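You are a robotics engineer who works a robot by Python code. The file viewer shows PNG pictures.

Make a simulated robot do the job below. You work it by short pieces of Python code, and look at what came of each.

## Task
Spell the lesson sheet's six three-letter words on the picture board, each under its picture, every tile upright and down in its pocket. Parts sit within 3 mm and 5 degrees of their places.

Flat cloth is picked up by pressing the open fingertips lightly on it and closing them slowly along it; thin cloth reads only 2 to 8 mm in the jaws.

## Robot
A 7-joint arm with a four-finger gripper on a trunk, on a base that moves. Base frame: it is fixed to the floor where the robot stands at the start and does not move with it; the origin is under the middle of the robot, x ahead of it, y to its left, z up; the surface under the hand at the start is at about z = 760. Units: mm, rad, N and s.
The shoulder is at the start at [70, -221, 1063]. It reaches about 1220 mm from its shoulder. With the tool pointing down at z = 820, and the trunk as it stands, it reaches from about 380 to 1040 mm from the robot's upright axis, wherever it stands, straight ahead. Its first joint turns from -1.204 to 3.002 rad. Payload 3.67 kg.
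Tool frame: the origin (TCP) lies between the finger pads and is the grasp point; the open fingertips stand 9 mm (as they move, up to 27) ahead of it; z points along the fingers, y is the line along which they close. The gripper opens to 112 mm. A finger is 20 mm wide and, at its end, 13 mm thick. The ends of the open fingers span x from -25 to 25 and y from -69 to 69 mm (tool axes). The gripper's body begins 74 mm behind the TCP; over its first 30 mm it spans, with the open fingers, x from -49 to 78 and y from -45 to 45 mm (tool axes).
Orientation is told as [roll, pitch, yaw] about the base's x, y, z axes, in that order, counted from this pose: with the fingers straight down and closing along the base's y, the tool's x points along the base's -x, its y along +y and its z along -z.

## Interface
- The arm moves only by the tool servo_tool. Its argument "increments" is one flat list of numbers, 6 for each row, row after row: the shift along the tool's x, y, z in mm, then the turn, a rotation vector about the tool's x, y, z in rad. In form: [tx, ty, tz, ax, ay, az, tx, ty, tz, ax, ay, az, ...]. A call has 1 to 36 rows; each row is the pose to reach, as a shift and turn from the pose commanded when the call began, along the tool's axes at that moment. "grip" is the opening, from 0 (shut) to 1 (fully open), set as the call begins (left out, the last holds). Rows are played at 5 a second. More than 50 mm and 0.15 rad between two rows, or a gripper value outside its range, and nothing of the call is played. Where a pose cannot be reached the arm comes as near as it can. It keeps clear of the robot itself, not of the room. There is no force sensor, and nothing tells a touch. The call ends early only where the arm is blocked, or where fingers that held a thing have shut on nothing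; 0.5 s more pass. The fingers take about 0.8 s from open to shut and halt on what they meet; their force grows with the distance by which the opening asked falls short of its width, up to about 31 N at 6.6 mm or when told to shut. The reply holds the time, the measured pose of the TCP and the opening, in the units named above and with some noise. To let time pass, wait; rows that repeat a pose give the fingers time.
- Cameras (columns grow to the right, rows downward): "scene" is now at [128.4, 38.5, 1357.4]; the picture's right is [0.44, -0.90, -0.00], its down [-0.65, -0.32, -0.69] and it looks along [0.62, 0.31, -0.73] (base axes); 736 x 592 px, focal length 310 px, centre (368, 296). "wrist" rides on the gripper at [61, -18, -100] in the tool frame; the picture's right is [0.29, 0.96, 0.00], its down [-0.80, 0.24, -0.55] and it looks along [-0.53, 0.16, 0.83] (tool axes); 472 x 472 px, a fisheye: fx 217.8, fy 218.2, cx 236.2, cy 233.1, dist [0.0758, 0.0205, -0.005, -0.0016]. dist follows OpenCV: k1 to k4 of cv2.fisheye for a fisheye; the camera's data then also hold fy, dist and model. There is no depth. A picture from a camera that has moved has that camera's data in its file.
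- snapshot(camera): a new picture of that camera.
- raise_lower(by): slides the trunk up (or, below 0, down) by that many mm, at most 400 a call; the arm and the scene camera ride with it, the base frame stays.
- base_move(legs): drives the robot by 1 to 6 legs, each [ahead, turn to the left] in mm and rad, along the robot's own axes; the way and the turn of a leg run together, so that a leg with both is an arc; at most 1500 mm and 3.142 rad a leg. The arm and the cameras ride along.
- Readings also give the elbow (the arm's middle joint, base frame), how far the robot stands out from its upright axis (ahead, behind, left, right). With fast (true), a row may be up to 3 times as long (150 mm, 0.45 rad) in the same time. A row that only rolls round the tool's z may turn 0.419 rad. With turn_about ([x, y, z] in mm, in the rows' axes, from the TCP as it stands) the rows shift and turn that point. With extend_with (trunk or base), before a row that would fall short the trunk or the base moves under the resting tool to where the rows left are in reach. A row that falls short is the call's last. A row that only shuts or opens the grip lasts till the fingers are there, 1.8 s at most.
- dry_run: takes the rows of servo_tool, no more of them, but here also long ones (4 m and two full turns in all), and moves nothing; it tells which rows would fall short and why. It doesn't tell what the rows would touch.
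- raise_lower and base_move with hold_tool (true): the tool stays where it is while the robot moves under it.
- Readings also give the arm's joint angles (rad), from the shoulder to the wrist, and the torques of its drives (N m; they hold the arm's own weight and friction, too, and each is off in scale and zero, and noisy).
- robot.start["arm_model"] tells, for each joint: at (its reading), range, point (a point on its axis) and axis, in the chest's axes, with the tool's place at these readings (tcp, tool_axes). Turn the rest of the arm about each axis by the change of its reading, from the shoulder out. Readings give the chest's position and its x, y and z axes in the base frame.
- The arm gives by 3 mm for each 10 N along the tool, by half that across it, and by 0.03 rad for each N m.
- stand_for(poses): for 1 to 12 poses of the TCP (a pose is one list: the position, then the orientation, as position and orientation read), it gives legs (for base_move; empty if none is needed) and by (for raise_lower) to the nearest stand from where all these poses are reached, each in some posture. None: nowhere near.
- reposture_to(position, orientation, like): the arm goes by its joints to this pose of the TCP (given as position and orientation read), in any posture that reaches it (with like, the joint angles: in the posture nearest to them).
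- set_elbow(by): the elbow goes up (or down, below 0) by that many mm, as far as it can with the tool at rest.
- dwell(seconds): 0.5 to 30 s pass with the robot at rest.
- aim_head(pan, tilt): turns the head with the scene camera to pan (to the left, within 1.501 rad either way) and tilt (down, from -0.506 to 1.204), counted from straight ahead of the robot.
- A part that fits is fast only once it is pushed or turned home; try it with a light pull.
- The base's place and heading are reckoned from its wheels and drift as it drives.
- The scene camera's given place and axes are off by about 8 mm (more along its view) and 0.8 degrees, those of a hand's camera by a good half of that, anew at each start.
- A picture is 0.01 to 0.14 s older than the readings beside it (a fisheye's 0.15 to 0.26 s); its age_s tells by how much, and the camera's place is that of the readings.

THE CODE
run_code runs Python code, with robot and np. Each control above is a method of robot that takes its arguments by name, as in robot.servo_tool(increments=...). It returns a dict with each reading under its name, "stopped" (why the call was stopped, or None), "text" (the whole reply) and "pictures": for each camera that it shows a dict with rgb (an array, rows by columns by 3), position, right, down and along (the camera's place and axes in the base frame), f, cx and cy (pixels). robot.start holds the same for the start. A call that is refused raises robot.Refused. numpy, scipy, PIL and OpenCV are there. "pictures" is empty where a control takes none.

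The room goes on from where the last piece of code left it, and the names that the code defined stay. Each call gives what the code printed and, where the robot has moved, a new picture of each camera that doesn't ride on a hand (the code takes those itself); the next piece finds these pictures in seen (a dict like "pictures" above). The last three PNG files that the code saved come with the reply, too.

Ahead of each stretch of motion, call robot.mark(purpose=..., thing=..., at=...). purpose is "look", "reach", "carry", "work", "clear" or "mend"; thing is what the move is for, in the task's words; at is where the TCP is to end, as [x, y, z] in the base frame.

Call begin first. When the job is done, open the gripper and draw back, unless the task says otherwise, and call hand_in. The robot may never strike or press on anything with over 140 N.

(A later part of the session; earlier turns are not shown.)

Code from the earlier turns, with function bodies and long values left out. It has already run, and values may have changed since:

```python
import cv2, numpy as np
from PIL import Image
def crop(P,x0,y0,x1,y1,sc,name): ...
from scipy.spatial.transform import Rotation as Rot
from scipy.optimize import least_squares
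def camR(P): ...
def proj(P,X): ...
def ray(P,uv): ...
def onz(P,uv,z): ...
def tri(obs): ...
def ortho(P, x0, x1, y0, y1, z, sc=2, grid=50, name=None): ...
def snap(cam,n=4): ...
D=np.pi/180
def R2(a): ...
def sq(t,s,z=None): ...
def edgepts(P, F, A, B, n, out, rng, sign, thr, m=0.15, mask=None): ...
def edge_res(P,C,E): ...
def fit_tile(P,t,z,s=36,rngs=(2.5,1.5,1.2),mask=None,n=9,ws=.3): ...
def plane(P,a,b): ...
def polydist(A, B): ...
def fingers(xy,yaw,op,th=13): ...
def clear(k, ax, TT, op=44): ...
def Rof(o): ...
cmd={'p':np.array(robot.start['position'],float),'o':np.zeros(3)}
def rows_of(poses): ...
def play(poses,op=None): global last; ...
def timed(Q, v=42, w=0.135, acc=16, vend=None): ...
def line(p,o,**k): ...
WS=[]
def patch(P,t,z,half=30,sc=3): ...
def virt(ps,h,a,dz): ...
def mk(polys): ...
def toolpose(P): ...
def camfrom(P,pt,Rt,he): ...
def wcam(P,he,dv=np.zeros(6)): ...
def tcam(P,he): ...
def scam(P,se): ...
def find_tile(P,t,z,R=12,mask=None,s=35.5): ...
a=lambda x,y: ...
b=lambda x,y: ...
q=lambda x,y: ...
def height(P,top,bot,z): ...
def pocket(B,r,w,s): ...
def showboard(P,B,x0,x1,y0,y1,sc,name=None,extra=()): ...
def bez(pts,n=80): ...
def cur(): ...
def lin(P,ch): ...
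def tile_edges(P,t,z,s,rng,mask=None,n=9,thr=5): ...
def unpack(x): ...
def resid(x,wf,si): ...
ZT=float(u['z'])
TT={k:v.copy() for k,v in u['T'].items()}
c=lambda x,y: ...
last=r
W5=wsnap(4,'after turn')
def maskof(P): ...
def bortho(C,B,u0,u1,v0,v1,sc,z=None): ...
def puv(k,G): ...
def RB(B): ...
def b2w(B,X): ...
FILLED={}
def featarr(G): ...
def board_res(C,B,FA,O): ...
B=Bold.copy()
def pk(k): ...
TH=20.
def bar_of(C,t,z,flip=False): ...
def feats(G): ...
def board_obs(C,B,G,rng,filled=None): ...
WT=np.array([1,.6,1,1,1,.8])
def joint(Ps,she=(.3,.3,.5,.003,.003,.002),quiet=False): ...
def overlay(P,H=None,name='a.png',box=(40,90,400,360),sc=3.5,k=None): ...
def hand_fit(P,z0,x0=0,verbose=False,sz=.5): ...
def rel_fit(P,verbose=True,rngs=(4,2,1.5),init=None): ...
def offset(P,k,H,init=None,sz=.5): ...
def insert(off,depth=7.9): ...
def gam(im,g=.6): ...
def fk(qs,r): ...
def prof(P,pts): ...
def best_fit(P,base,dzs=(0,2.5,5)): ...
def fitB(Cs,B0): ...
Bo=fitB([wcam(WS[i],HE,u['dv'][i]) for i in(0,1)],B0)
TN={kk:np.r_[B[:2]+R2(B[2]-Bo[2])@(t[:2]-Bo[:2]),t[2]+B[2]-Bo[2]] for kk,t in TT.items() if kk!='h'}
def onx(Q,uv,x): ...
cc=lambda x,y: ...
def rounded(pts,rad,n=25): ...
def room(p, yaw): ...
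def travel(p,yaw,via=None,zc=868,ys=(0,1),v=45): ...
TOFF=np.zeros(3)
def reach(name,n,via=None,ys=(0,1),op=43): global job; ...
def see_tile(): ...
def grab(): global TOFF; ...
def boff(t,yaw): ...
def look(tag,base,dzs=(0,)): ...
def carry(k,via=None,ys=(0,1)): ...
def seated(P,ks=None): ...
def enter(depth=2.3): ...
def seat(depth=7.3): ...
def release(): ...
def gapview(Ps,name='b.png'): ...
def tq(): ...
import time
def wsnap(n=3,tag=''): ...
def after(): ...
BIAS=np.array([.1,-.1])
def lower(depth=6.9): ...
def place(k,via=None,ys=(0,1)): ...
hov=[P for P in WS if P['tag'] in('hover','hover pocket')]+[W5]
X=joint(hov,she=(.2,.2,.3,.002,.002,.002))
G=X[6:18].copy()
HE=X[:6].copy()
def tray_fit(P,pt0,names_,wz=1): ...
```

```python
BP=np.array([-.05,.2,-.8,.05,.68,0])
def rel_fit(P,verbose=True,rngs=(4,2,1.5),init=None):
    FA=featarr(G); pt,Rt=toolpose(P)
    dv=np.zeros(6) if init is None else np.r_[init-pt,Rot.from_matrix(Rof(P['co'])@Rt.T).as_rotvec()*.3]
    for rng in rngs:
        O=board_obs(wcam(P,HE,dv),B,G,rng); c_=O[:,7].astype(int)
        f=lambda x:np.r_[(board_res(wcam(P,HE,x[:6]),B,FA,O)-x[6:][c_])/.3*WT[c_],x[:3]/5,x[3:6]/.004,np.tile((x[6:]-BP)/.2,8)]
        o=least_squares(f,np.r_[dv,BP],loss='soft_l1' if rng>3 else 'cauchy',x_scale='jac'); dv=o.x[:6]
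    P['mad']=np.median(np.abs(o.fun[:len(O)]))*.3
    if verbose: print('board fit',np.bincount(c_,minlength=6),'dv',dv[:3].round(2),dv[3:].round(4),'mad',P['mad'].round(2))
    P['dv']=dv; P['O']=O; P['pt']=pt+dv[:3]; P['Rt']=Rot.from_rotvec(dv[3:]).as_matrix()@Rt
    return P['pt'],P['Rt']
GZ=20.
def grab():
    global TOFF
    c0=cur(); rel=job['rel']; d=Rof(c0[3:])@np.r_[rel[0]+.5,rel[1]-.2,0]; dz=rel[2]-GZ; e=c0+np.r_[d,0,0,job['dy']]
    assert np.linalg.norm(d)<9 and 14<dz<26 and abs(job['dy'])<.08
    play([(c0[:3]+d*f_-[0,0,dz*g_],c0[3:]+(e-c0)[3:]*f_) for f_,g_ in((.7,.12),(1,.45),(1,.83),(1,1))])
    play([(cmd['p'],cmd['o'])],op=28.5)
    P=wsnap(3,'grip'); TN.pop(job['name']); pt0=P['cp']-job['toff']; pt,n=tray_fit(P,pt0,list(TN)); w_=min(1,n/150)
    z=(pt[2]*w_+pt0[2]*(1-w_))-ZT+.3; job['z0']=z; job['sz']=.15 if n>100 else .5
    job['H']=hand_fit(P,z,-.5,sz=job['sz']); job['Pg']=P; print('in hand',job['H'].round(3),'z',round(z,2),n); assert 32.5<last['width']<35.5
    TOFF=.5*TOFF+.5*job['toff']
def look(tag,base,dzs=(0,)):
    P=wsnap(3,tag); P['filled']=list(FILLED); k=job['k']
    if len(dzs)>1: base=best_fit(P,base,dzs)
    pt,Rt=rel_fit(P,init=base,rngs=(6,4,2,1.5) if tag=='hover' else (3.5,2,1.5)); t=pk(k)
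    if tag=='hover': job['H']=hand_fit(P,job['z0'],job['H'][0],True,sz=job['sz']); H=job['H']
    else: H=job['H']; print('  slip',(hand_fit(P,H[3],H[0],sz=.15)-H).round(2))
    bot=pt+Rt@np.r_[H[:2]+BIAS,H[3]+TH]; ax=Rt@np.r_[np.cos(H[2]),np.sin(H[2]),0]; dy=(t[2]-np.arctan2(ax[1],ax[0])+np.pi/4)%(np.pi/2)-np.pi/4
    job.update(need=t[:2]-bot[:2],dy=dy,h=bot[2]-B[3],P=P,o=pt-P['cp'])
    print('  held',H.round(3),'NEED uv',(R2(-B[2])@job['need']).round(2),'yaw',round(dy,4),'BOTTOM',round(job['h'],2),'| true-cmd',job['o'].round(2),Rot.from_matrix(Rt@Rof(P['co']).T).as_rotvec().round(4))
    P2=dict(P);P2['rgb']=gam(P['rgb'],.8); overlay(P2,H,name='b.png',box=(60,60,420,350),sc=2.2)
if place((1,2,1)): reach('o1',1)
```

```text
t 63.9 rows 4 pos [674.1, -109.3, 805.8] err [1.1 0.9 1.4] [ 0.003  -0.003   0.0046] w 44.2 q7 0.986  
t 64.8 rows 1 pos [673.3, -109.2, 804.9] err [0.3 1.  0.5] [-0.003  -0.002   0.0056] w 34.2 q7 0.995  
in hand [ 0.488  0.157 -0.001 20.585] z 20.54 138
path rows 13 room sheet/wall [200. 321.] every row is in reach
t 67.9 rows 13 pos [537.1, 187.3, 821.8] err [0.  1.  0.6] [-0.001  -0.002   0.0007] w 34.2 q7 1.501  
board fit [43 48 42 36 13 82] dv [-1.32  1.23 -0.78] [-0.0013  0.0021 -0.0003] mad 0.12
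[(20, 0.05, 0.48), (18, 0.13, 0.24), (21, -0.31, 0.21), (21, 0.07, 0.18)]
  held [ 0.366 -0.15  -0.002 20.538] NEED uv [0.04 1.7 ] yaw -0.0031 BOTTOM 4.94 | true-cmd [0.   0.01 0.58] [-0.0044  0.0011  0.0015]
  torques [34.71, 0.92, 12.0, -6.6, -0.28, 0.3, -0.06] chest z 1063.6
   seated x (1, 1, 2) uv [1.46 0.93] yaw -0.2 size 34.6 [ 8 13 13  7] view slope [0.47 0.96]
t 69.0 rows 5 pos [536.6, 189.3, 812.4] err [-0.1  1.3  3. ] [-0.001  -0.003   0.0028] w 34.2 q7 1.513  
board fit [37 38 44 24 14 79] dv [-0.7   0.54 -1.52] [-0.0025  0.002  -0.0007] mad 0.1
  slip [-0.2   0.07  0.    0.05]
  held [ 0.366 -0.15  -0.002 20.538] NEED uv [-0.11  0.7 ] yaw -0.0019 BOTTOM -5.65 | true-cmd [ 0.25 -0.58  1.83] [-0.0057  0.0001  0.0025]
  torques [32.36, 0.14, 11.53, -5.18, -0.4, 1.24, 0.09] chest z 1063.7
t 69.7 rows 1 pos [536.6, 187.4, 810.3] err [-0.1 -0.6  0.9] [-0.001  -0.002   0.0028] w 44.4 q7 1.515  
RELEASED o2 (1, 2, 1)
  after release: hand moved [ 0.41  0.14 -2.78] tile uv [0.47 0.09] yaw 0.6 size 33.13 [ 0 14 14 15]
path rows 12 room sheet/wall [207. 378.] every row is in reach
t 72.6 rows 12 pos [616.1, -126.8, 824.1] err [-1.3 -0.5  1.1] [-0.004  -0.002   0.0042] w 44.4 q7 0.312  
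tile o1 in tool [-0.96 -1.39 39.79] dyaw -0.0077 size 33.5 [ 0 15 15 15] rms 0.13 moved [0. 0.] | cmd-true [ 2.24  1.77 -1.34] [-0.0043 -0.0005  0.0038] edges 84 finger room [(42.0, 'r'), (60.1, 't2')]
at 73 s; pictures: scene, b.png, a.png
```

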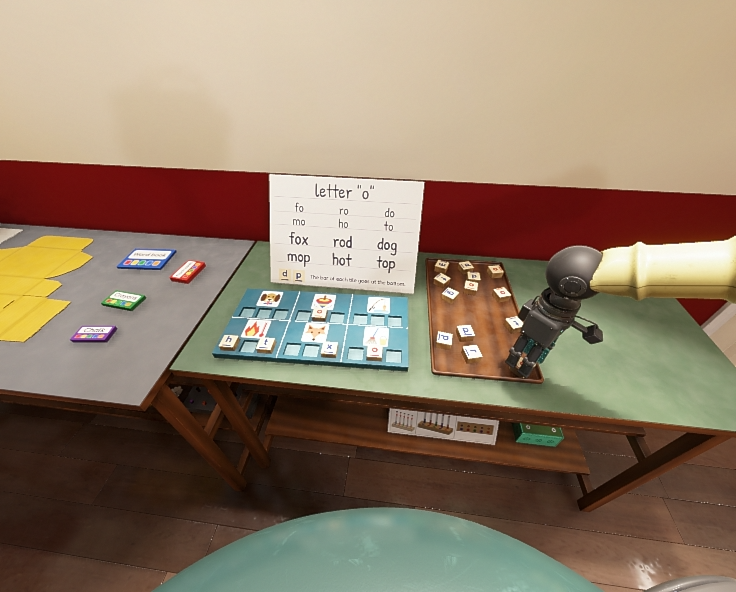

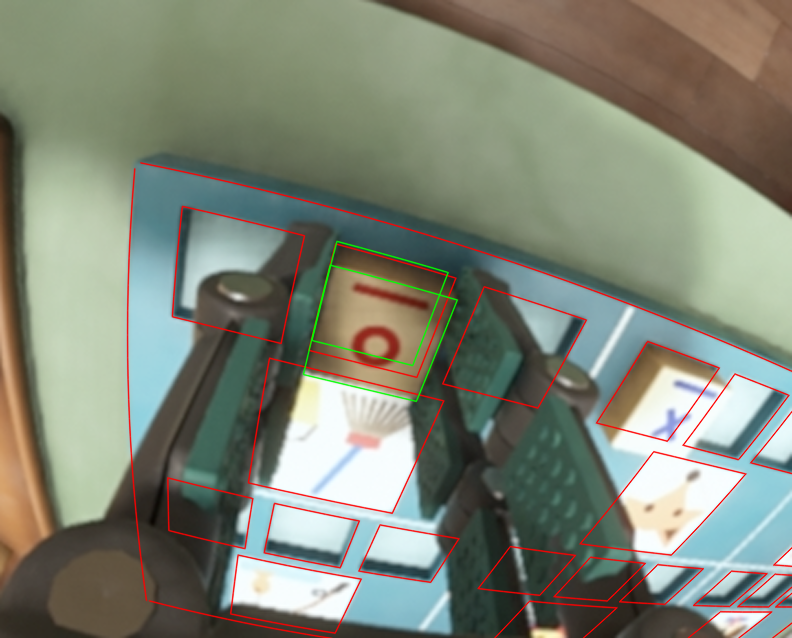

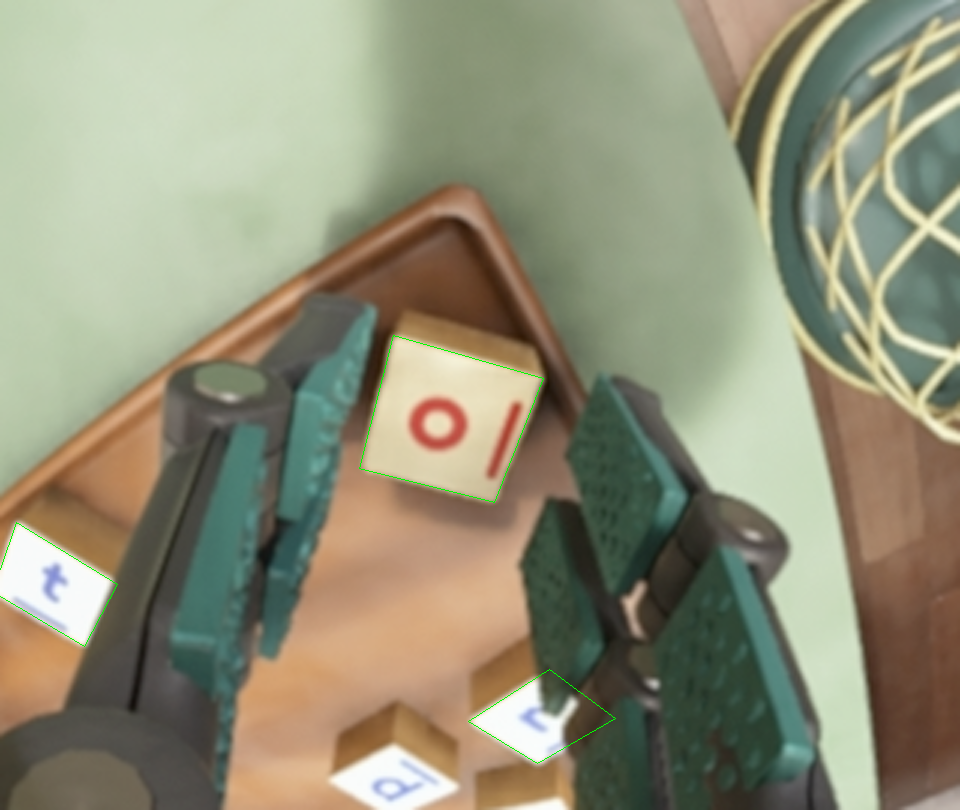

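```python
TN0={kk:np.r_[B[:2]+R2(B[2]-Bo[2])@(t[:2]-Bo[:2]),t[2]+B[2]-Bo[2]] for kk,t in TT.items()}
def sideview(C,t,ztop,side,s=33.5,z0=6,z1=-28,sc=10):
    n=R2(t[2]+side*np.pi/2)@[1,0]; tg=np.array([-n[1],n[0]]); zs=np.arange(z0,z1,-1/sc); ss=np.arange(-22,22,1/sc)
    X=np.concatenate([np.broadcast_to(t[:2]+n*s/2+tg*ss[:,None],(len(zs),len(ss),2)),np.broadcast_to((ztop+zs)[:,None,None],(len(zs),len(ss),1))],-1); uv=proj(C,X).astype(np.float32)
    im=cv2.remap(np.ascontiguousarray(C['rgb']),uv[...,0],uv[...,1],cv2.INTER_CUBIC)
    for z in range(4,z1,-2): r=int((z0-z)*sc); cv2.line(im,(200,r),(215 if z%10 else 240,r),(0,255,0),1)
    return im
ims=[]
for P in WS:
    if P['tag'].startswith('hover ') and 'pt' in P and P['tag']!='hover pocket':
        C=camfrom(P,P['pt'],P['Rt'],HE); done=[Q['tag'][6:] for Q in WS[:[id(z) for z in WS].index(id(P))]]
        for kk,t in TN0.items():
            if kk in done: continue
            for sd_ in range(4):
                n=R2(t[2]+sd_*np.pi/2)@[1,0]; d=C['position'][:2]-t[:2]; uv=proj(C,np.r_[t[:2]+n*17,ZT-15])
                if d@n>85 and np.linalg.norm(d)<150 and 20<uv.min() and uv.max()<450 and not maskof(P)[int(uv[1]),int(uv[0])]: ims.append(sideview(C,t,ZT,sd_))
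print(len(ims)); ims=(ims+[ims[0]*0]*9)[:9]
Image.fromarray(np.vstack([np.hstack(ims[i:i+3]) for i in(0,3,6)])).save('a.png')
# multi-view fit of the seated tiles' tops
views=[P for P in WS if P.get('filled') and 'dv' in P and P['tag'] in('hover','released')]
for P in views: rel_fit(P,False,init=P['pt'],rngs=(2,1.5))
def top_fit(k,views):
    p=np.r_[pk(k),B[3]+13]; 
    for rng in(3,1.5):
        Es=[]
        for P in views:
            if k not in P['filled']: continue
            C=wcam(P,HE,P['dv']); d=np.r_[p[:2],p[3]]-C['position']
            if d@C['along']<30 or np.hypot(*d[:2])>2*abs(d[2]): continue
            E=tile_edges(C,p[:3],p[3],33.5,rng,maskof(P),n=11,thr=4)
            if len(E)>15: Es.append((C,E))
        if not Es: return None
        o=least_squares(lambda x:np.r_[np.concatenate([(edge_res(C,sq(x[:3],33.3,x[3]),E)-x[4+i])/.3 for i,(C,E) in enumerate(Es)]),(x[4:]-.15)/.2,(x[3]-B[3]-13)/5],np.r_[p,[.15]*len(Es)],loss='soft_l1'); p=o.x[:4]
    print(FILLED[k],k,'views',len(Es),'uv',(R2(-B[2])@(p[:2]-pk(k)[:2])).round(2),'yaw',round((p[2]-B[2])/D,2),'top',round(p[3]-B[3],2),'+-',np.sqrt(np.linalg.inv(o.jac.T@o.jac)[3,3]).round(2)); return p
for k in FILLED: top_fit(k,views)
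```

```text
8
h (1, 0, 0) views 3 uv [0.49 0.49] yaw -0.51 top 13.53 +- 0.15
t (1, 0, 2) views 5 uv [0.54 0.29] yaw -0.08 top 13.37 +- 0.15
o (0, 1, 1) views 2 uv [ 0.38 -0.45] yaw 0.13 top 13.55 +- 0.86
x (1, 1, 2) views 3 uv [ 0.47 -1.11] yaw 0.12 top 13.87 +- 0.1
at 73 s; pictures: a.png
```

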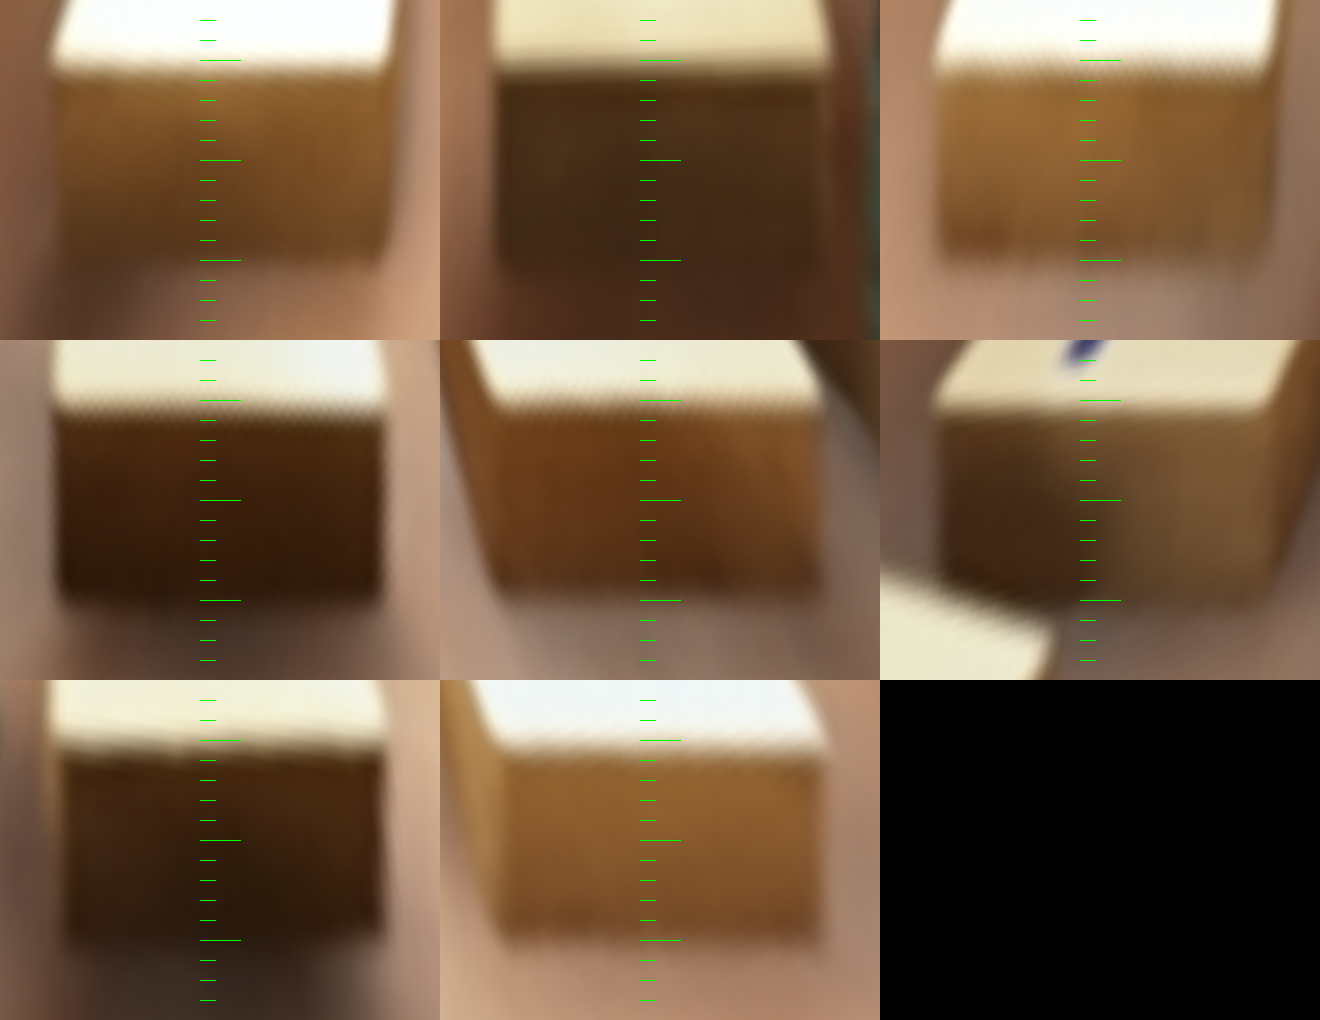

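```python
hv={P['tag'][6:]:camfrom(P,P['pt'],P['Rt'],HE) for P in WS if P['tag'].startswith('hover ') and 'pt' in P}
e_=lambda x,y:np.array([79.5+x/3,59.5+y/3])
rim=tri([(hv['o1'],e_(457,201)),(hv['x'],e_(950,80))]); print(rim,ZT)
assert rim[0][2]<ZT-11.5
def place(k,via=None,ys=(0,1),depth=6.4):
    grab(); carry(k,via,ys); tq()
    ok=lower(depth); tq()
    if job['h']<-4.6 and job['P']['mad']<.2: release(); after(); return True
if place((1,0,1),depth=9.5): reach('r',1)
```

```text
(array([ 603.01562202, -173.0383152 ,  766.19536666]), [array([-0.7, -0.6]), array([0.1, 0.9])]) 784.5940280526536
t 73.6 rows 4 pos [620.3, -127.1, 804.7] err [ 1.3 -0.3  1.4] [-0.004  -0.002   0.0029] w 44.4 q7 0.328  
t 74.5 rows 1 pos [619.8, -127.6, 804.1] err [ 0.8 -0.8  0.8] [-0.002  -0.002   0.0029] w 34.1 q7 0.328  
in hand [ 0.483 -0.12   0.001 20.208] z 20.15 60
path rows 19 room sheet/wall [218. 377.] every row is in reach
t 79.0 rows 19 pos [456.6, 475.5, 821.3] err [-0.6 -0.   0.5] [-0.001   0.      0.0019] w 34.1 q7 0.068  
board fit [ 82  84  73  72 134  55] dv [-1.52  2.82 -0.87] [-0.0004  0.0008  0.0005] mad 0.12
[(21, -0.35, 0.21), (21, -0.21, 0.13), (21, -0.12, 0.19), (21, 0.15, 0.29)]
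  held [ 0.468  0.243  0.002 20.416] NEED uv [-1.11 -1.05] yaw 0.0005 BOTTOM 4.5 | true-cmd [0.62 1.57 0.37] [-0.0007 -0.0022  0.0014]
  torques [40.57, 11.11, 15.91, -7.79, -0.4, 0.4, 0.01] chest z 1063.2
t 80.4 rows 5 pos [457.3, 473.9, 810.9] err [ 0.9 -0.3  4.1] [0.001  0.     0.0015] w 34.1 q7 0.072  
board fit [ 79  71  78  63 128  52] dv [-0.38  1.75 -1.44] [-0.0004 -0.0016 -0.0007] mad 0.13
  slip [-0.4   0.02 -0.    0.06]
  held [ 0.468  0.243  0.002 20.416] NEED uv [-0.27  0.18] yaw 0.0015 BOTTOM -7.13 | true-cmd [0.95 1.51 2.74] [-0.0017 -0.0016  0.0001]
  torques [37.08, 9.01, 12.64, -6.72, -0.42, 0.37, 0.05] chest z 1063.4
t 81.0 rows 1 pos [457.3, 475.1, 806.2] err [ 0.9  0.9 -0.6] [-0.003   0.      0.0005] w 44.2 q7 0.077  
RELEASED o1 (1, 0, 1)
  after release: hand moved [-0.1   0.17 -4.06] tile uv [0.04 0.21] yaw -0.3 size 33.49 [15 15 15 15]
path rows 17 room sheet/wall [200. 354.] every row is in reach
t 84.9 rows 17 pos [616.4, -20.2, 824.0] err [-1.  -0.6  1.4] [-0.002  -0.004   0.0062] w 44.2 q7 0.925  
tile r in tool [-0.27  0.77 39.07] dyaw 0.0032 size 33.4 [15 15 15 15] rms 0.21 moved [-0.  0.] | cmd-true [ 1.18  2.59 -1.01] [-0.0003  0.0027  0.002 ] edges 76 finger room [(5.3, 'p1'), (18.4, 'p2')]
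at 85 s; pictures: scene, b.png, a.png
```

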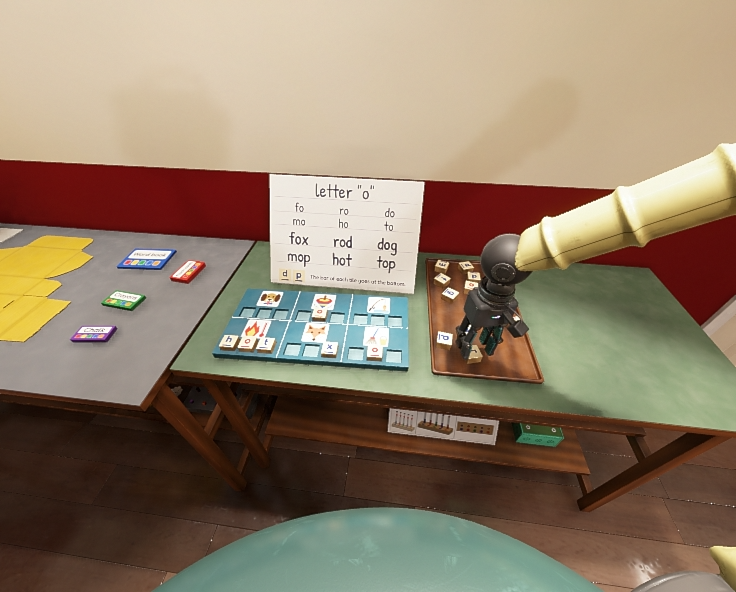

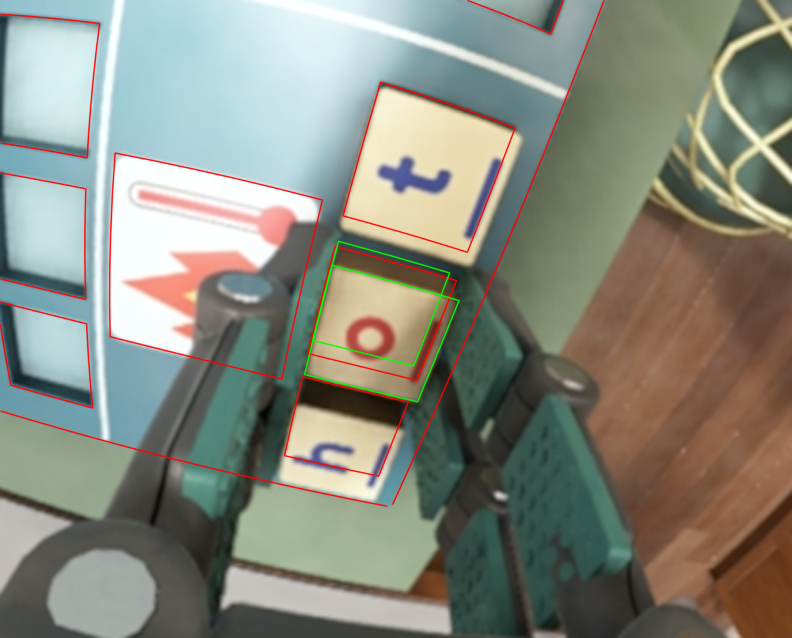

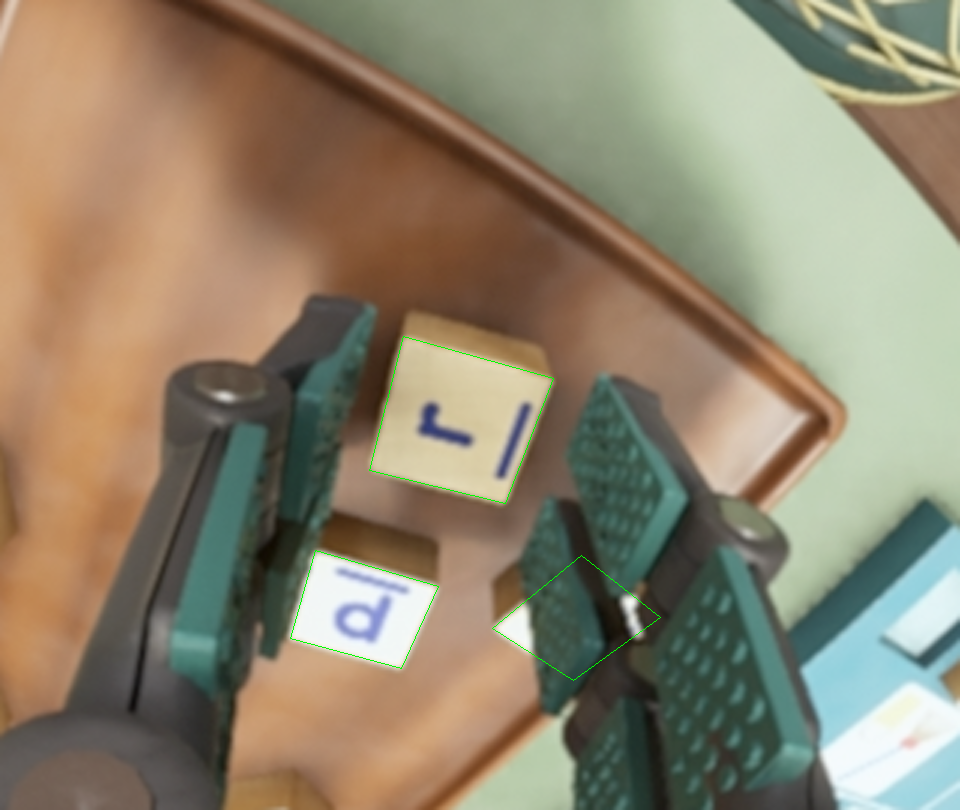

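```python
if place((0,2,0),depth=6.6): reach('p2',1)
```

```text
t 86.1 rows 4 pos [617.3, -19.9, 804.5] err [ 0.4 -0.6  0.9] [-0.002  -0.005   0.0031] w 44.2 q7 0.953  
t 87.1 rows 1 pos [616.9, -19.7, 804.4] err [ 0.  -0.4  0.8] [ 0.     -0.004   0.0031] w 34.2 q7 0.951  
in hand [ 0.559  0.406  0.001 20.34 ] z 20.44 28
path rows 14 room sheet/wall [101. 276.] every row is in reach
t 90.3 rows 14 pos [629.9, 260.9, 822.5] err [0.1 1.5 1.7] [-0.002   0.      0.0009] w 34.2 q7 -0.204  
board fit [ 93  33  93 104  62 124] dv [-0.45  0.42 -1.34] [-0.     -0.0002  0.0023] mad 0.16
[(21, -0.27, 0.17), (21, -0.17, 0.08), (21, 0.14, 0.6), (21, 0.12, 0.09)]
  held [ 0.364  0.555 -0.001 20.56 ] NEED uv [-1.81  0.88] yaw -0.0014 BOTTOM 4.09 | true-cmd [ 1.93 -0.06  0.18] [-0.0003 -0.0029  0.0001]
  torques [40.9, 1.85, 15.32, -6.79, -0.39, 0.41, 0.06] chest z 1062.0
t 91.7 rows 5 pos [628.1, 260.5, 810.9] err [0.3 0.8 0.8] [-0.002   0.      0.0019] w 34.2 q7 -0.195  
board fit [ 96  50  93 103  66 121] dv [ 0.42 -0.14 -0.25] [-0.0013  0.0006  0.0001] mad 0.18
  slip [-0.28 -0.13 -0.    0.06]
  held [ 0.364  0.555 -0.001 20.56 ] NEED uv [-0.28  0.37] yaw -0.0008 BOTTOM -6.51 | true-cmd [ 2.29 -0.38  0.27] [ 0.0009 -0.0031  0.0004]
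  torques [40.93, 2.08, 15.26, -6.46, -0.2, 0.08, 0.02] chest z 1062.0
t 92.3 rows 1 pos [627.2, 259.4, 810.7] err [-0.6 -0.3  0.6] [-0.002   0.      0.0019] w 44.6 q7 -0.194  
RELEASED r (0, 2, 0)
  after release: hand moved [-0.62 -0.55 -0.85] tile uv [ 0.17 -0.47] yaw 0.2 size 33.32 [15 15 15 15]
path rows 11 room sheet/wall [102. 278.] every row is in reach
t 95.7 rows 11 pos [676.2, 2.1, 824.3] err [ 0.7 -0.6  1.7] [-0.002   0.004   0.0009] w 44.6 q7 -0.604  
tile p2 in tool [-0.43  1.52 39.18] dyaw 0.0163 size 33.19 [15 15 15 15] rms 0.21 moved [ 0.1 -0. ] | cmd-true [-0.14  1.97 -1.17] [ 0.     -0.0063 -0.0023] edges 152 finger room [(15.6, 'p1'), (76.5, 'g')]
at 96 s; pictures: scene, b.png, a.png
```

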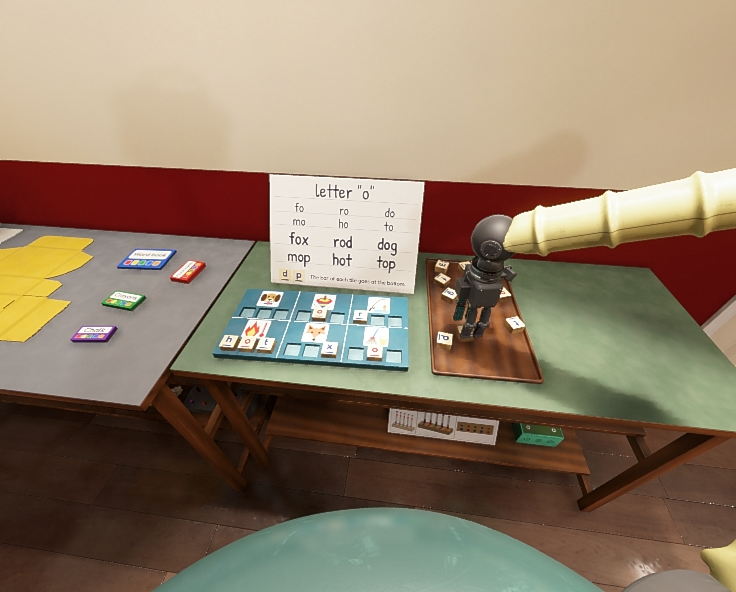

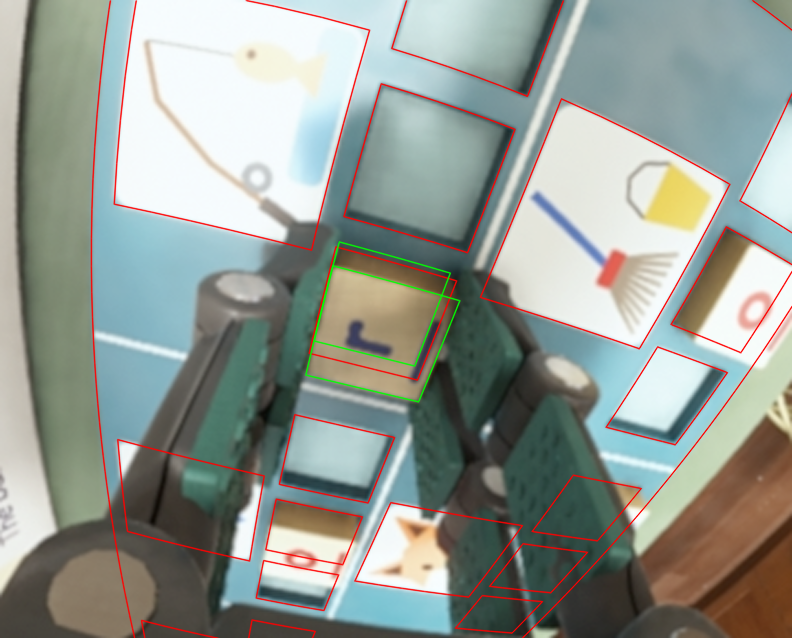

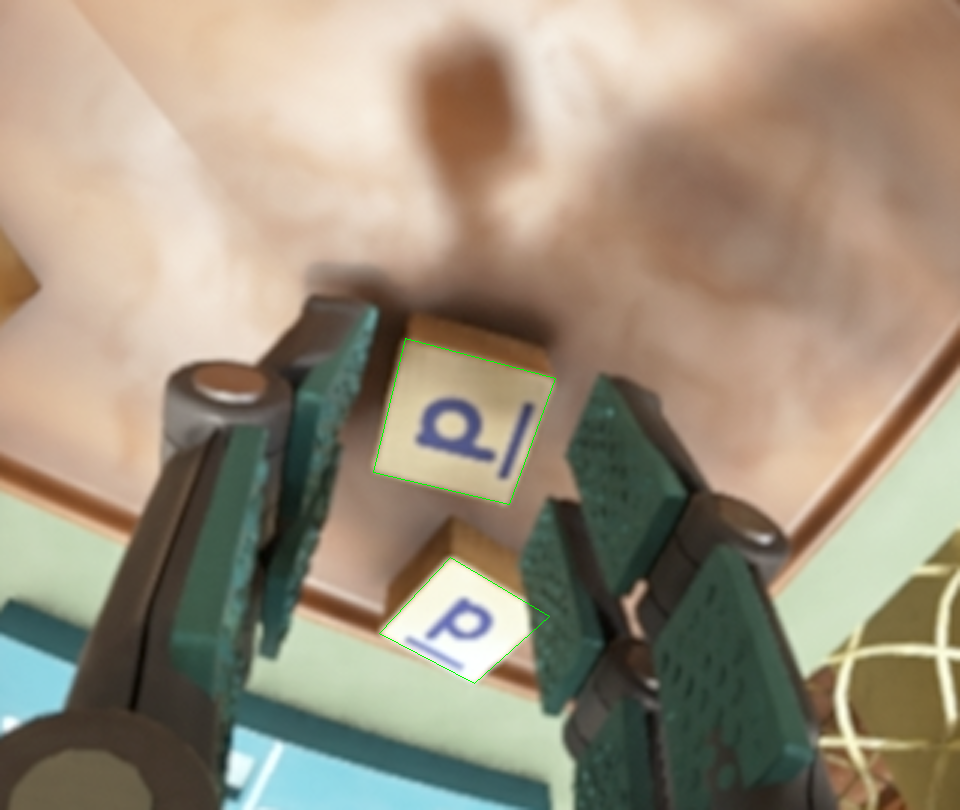

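```python
_hf=hand_fit
def hand_fit(*a_,**k_):
    p=_hf(*a_,**k_); p[1]=np.clip(p[1],-.05,.4); return p
def lower(depth=6.6):
    c0=cur(); assert np.linalg.norm(job['need'])<7 and abs(job['dy'])<.05 and job['P']['mad']<.26 and 1<job['h']<8 and len(job['P']['O'])>120
    e=c0+np.r_[job['need'],0,0,0,job['dy']*.7]; h=job['h']
    hs=[h*.6+.4,.9,-1.8,-5,-depth] if np.linalg.norm(job['need'])>1.2 else [h*.45,-1,-4.6,-depth]
    play([(e[:3]-[0,0,h-z],e[3:]) for z in hs])
    look('down',cmd['p']+job['o'],(0,3,6))
def place(k,via=None,ys=(0,1),depth=6.6):
    grab(); carry(k,via,ys); lower(depth)
    if job['h']<-4.6 and job['P']['mad']<.26: release(); after(); return True
if place((0,1,2)): reach('p1',1)
```

```text
t 96.9 rows 4 pos [675.3, 2.4, 805.3] err [0.9 0.4 1.9] [-0.002   0.003  -0.0014] w 44.6 q7 -0.606  
t 98.3 rows 1 pos [675.0, 2.5, 804.9] err [0.6 0.5 1.5] [ 0.      0.001  -0.0014] w 34.6 q7 -0.607  
in hand [-2.366  0.373  0.004 20.887] z 20.36 78
path rows 12 room sheet/wall [104. 279.] every row is in reach
t 101.1 rows 12 pos [612.4, 316.2, 822.0] err [-1.2  1.2  0.8] [0.001  0.002  0.0049] w 34.6 q7 -0.185  
board fit [ 53  43  54  95 162  77] dv [0.51 0.34 0.37] [0.0008 0.0005 0.0003] mad 0.15
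[(21, -0.35, 0.58), (21, -0.35, 0.11), (21, -0.09, 0.5), (21, 0.02, 0.23)]
  held [-2.11   0.383  0.004 20.823] NEED uv [-1.61  0.03] yaw -0.0004 BOTTOM 5.16 | true-cmd [2.26 1.04 1.13] [-0.0019 -0.0004  0.0046]
t 102.3 rows 5 pos [612.0, 315.2, 812.5] err [-0.   0.6  3.1] [0.001  0.001  0.0051] w 33.7 q7 -0.178  
board fit [ 45  28  40  98 132  75] dv [ 0.51  0.81 -0.26] [-0.0008  0.0019 -0.0001] mad 0.13
  slip [-0.51 -0.    0.    0.07]
  held [-2.11   0.383  0.004 20.823] NEED uv [0.36 0.72] yaw -0.0009 BOTTOM -5.41 | true-cmd [2.14 0.19 2.32] [-0.0005  0.0004  0.0054]
t 102.9 rows 1 pos [611.4, 314.7, 809.5] err [-0.6  0.1  0.1] [0.001  0.001  0.0051] w 44.1 q7 -0.178  
RELEASED p2 (0, 1, 2)
  after release: hand moved [ 0.34 -0.28 -2.87] tile uv [-0.4  -0.33] yaw -0.6 size 33.67 [15 15  9 15]
path rows 17 room sheet/wall [104. 281.] every row is in reach
t 106.8 rows 17 pos [634.8, 46.2, 824.5] err [ 0.4 -0.7  2. ] [ 0.005  -0.005  -0.0012] w 44.1 q7 1.29  
tile p1 in tool [ 0.91 -0.25 39.75] dyaw -0.0028 size 33.52 [ 1 15 15 13] rms 0.14 moved [ 0. -0.] | cmd-true [-0.34  1.82 -1.82] [0.0001 0.0003 0.0005] edges 34 finger room [(116.7, 'g'), (131.2, 't2')]
at 107 s; pictures: scene, b.png, a.png
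```

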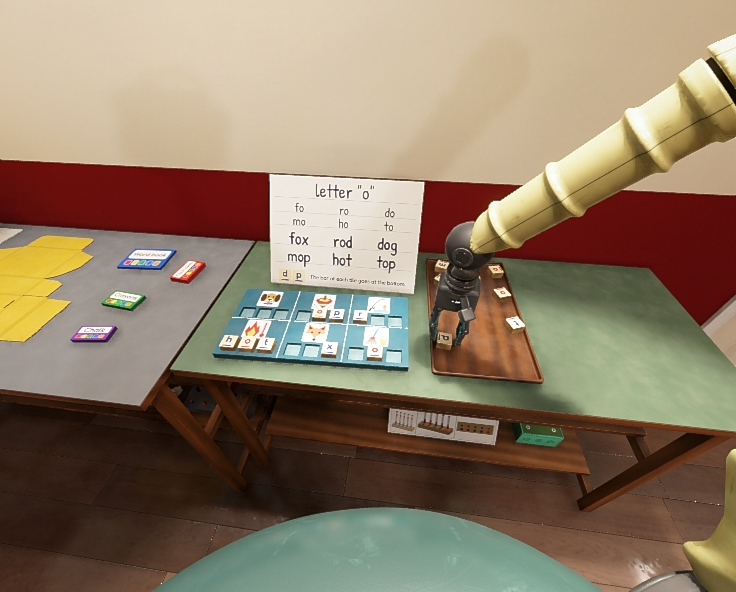

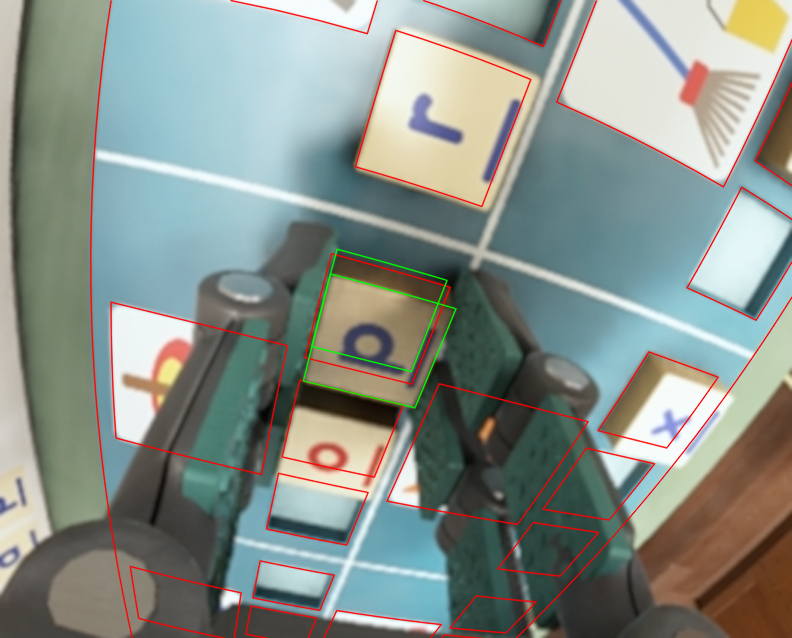

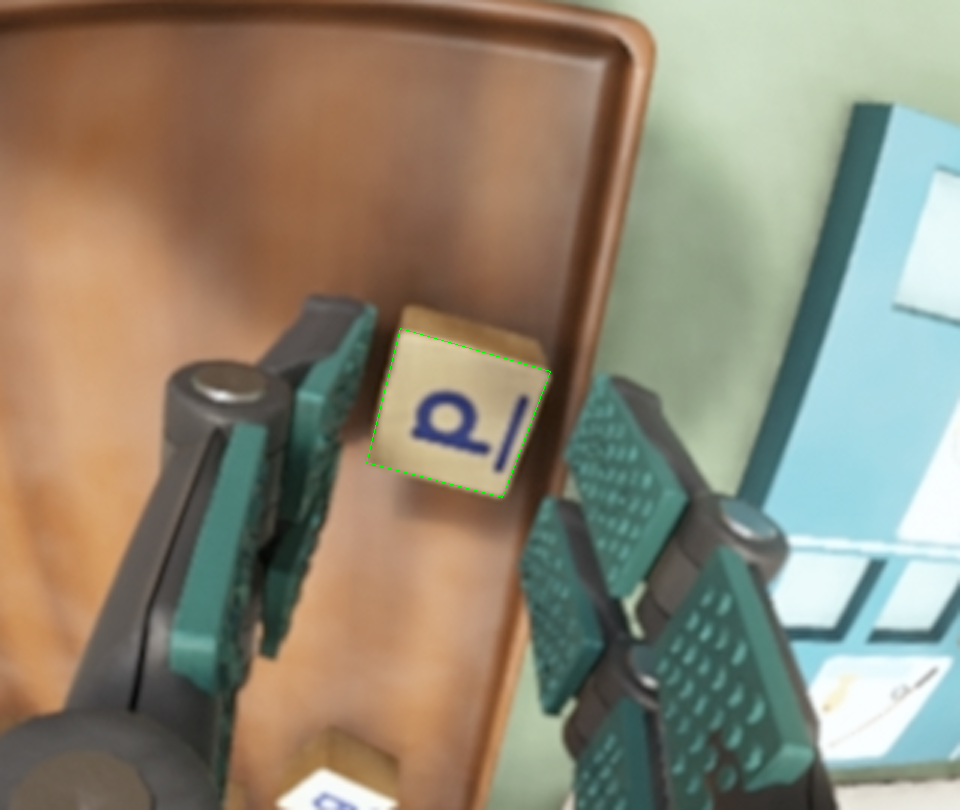

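```python
if place((1,2,2)): reach('t2',1)
```

```text
t 107.9 rows 4 pos [633.1, 45.7, 803.9] err [ 0.  -0.6  1.1] [ 0.004  -0.005   0.0036] w 44.1 q7 1.311  
t 109.0 rows 1 pos [632.6, 45.6, 804.0] err [-0.5 -0.7  1.2] [-0.002  -0.006   0.0036] w 34.2 q7 1.316  
in hand [-1.296  0.387  0.002 20.217] z 20.3 0
path rows 17 room sheet/wall [157. 323.] every row is in reach
t 113.0 rows 17 pos [547.4, 143.6, 820.2] err [-0.   0.3 -0. ] [ 0.     -0.002   0.0049] w 34.0 q7 -0.059  
board fit [47 36 44 65 53 80] dv [-2.23  0.42  1.22] [-0.0044 -0.0014 -0.0106] mad 0.09
[(20, -0.15, 0.45), (21, -0.2, 0.09), (21, 0.09, 0.19), (21, 0.04, 0.11)]
  held [-1.482  0.4    0.001 20.481] NEED uv [0.6  1.27] yaw 0.0067 BOTTOM 4.62 | true-cmd [ 0.88 -0.94  1.17] [-0.0061 -0.002  -0.0054]
t 114.1 rows 5 pos [548.2, 144.8, 810.6] err [0.5 0.2 1.6] [ 0.002  -0.002   0.0002] w 34.0 q7 -0.049  
board fit [48 37 48 41 55 66] dv [-2.33 -1.66  0.62] [-0.003  -0.001  -0.0006] mad 0.09
  slip [-0.33  0.    0.    0.06]
  held [-1.482  0.4    0.001 20.481] NEED uv [-0.08  0.61] yaw -0.0026 BOTTOM -5.07 | true-cmd [ 1.16 -1.56  2.7 ] [-0.0046 -0.0013 -0.0008]
t 115.2 rows 1 pos [548.1, 144.1, 809.6] err [ 0.4 -0.5  0.6] [ 0.002  -0.002   0.0002] w 44.4 q7 -0.047  
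RELEASED p1 (1, 2, 2)
  after release: hand moved [-0.41 -0.02 -2.13] tile uv [-0.    0.44] yaw -0.5 size 33.63 [15 15 15 15]
path rows 24 room sheet/wall [177. 251.] every row is in reach
t 120.5 rows 24 pos [745.9, -108.7, 824.6] err [1.5 0.4 2.5] [-0.002  -0.004   0.0037] w 44.4 q7 1.817  
tile t2 in tool [-0.33 -0.54 39.47] dyaw -0.0045 size 33.37 [ 0 15 15 15] rms 0.18 moved [0. 0.] | cmd-true [-0.4   1.17 -1.91] [-0.0045  0.0064  0.0012] edges 85 finger room [(54.4, 'o5'), (95.2, 'o4')]
at 120 s; pictures: scene, b.png, a.png
```

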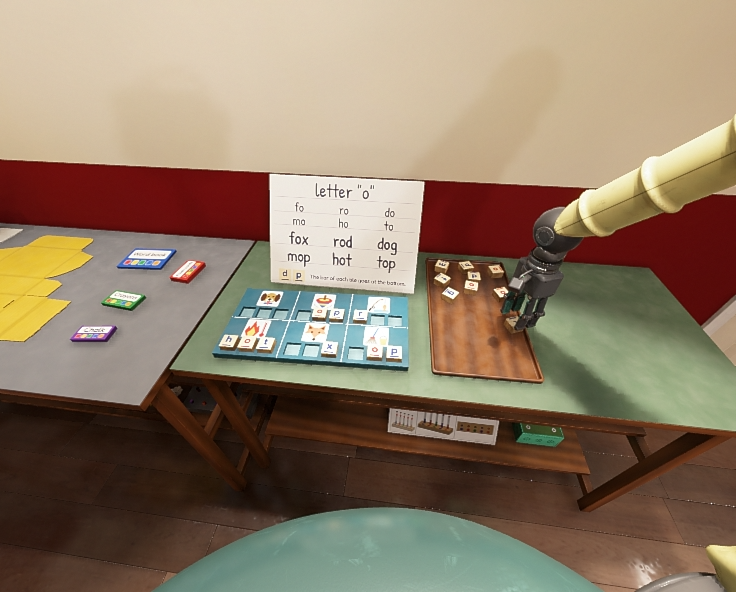

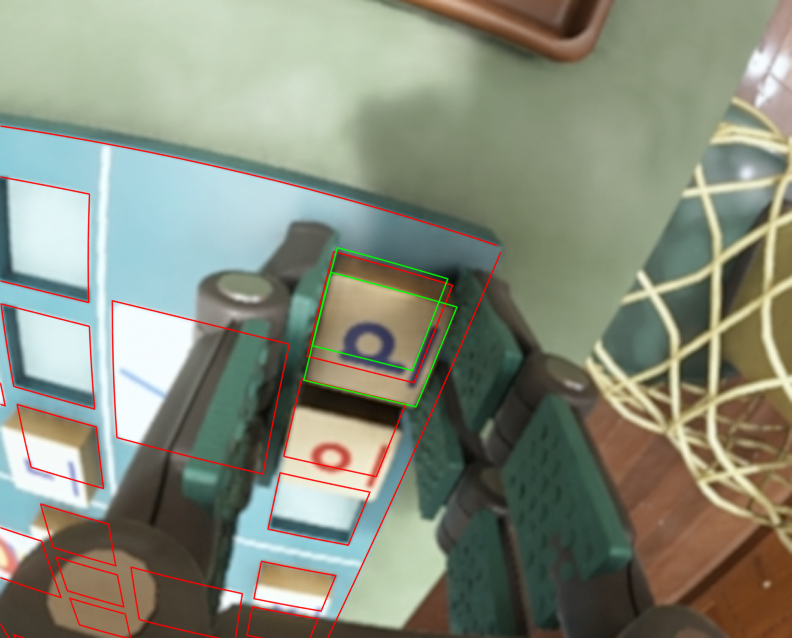

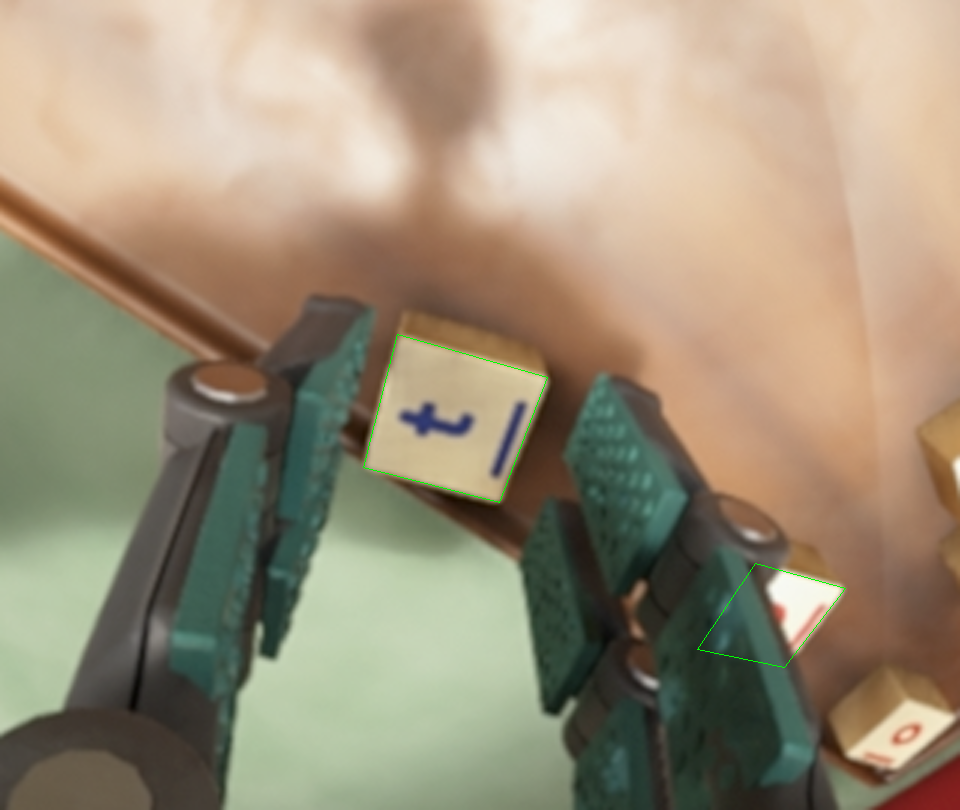

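```python
VIA=np.array([690.,85])
if place((0,1,0)): reach('o4',0,via=VIA)
```

```text
t 121.5 rows 4 pos [744.2, -109.8, 804.0] err [ 0.5 -0.4  1.3] [-0.002  -0.004   0.0003] w 44.4 q7 1.833  
t 122.4 rows 1 pos [744.0, -110.2, 803.8] err [ 0.3 -0.8  1.1] [-0.002  -0.004   0.0003] w 34.0 q7 1.829  
in hand [-2.182  0.28  -0.001 20.566] z 20.3 36
path rows 24 room sheet/wall [104. 252.] every row is in reach
t 127.8 rows 24 pos [588.3, 400.4, 821.0] err [-1.3 -0.1  0.6] [-0.002   0.003   0.0039] w 34.0 q7 -0.141  
board fit [ 47  62  47 102 117  88] dv [0.97 0.97 1.53] [ 0.0007 -0.0002 -0.0004] mad 0.09
[(21, -0.41, 0.44), (21, -0.2, 0.09), (21, 0.08, 0.23), (21, 0.08, 0.25)]
  held [-2.219  0.373  0.001 20.571] NEED uv [-0.42 -0.38] yaw -0.0021 BOTTOM 3.76 | true-cmd [1.28 1.1  0.22] [-0.0032 -0.0057  0.0035]
t 128.9 rows 4 pos [588.7, 401.0, 811.7] err [-0.6  1.   1.6] [-0.002   0.003   0.0053] w 34.0 q7 -0.138  
board fit [ 55  58  45 102 112  88] dv [-0.97  0.25 -0.99] [ 0.0018 -0.0018  0.0001] mad 0.11
  slip [-0.39  0.03 -0.    0.06]
  held [-2.219  0.373  0.001 20.571] NEED uv [ 0.11 -0.25] yaw -0.0018 BOTTOM -6.05 | true-cmd [1.11 1.3  0.77] [-0.0029 -0.0056  0.0047]
t 129.5 rows 1 pos [588.9, 400.9, 811.5] err [-0.4  0.9  1.4] [-0.002   0.003   0.0053] w 44.4 q7 -0.138  
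RELEASED t2 (0, 1, 0)
  after release: hand moved [ 0.78  0.13 -1.12] tile uv [0.28 0.39] yaw 0.2 size 33.42 [15 15 15 15]
path rows 17 room sheet/wall [ 71. 122.] every row is in reach
t 133.4 rows 17 pos [848.9, 8.4, 823.5] err [ 0.  -0.4  1.6] [ 0.001  -0.003  -0.0008] w 44.4 q7 0.946  
tile o4 in tool [-0.09  1.45 38.09] dyaw 0.0089 size 33.14 [15 15 15 15] rms 0.29 moved [-0.1  0. ] | cmd-true [ 0.16  3.04 -0.77] [ 0.0019 -0.0025 -0.0029] edges 223 finger room [(8.2, 'd2'), (12.3, 'g')]
at 133 s; pictures: scene, b.png, a.png
```

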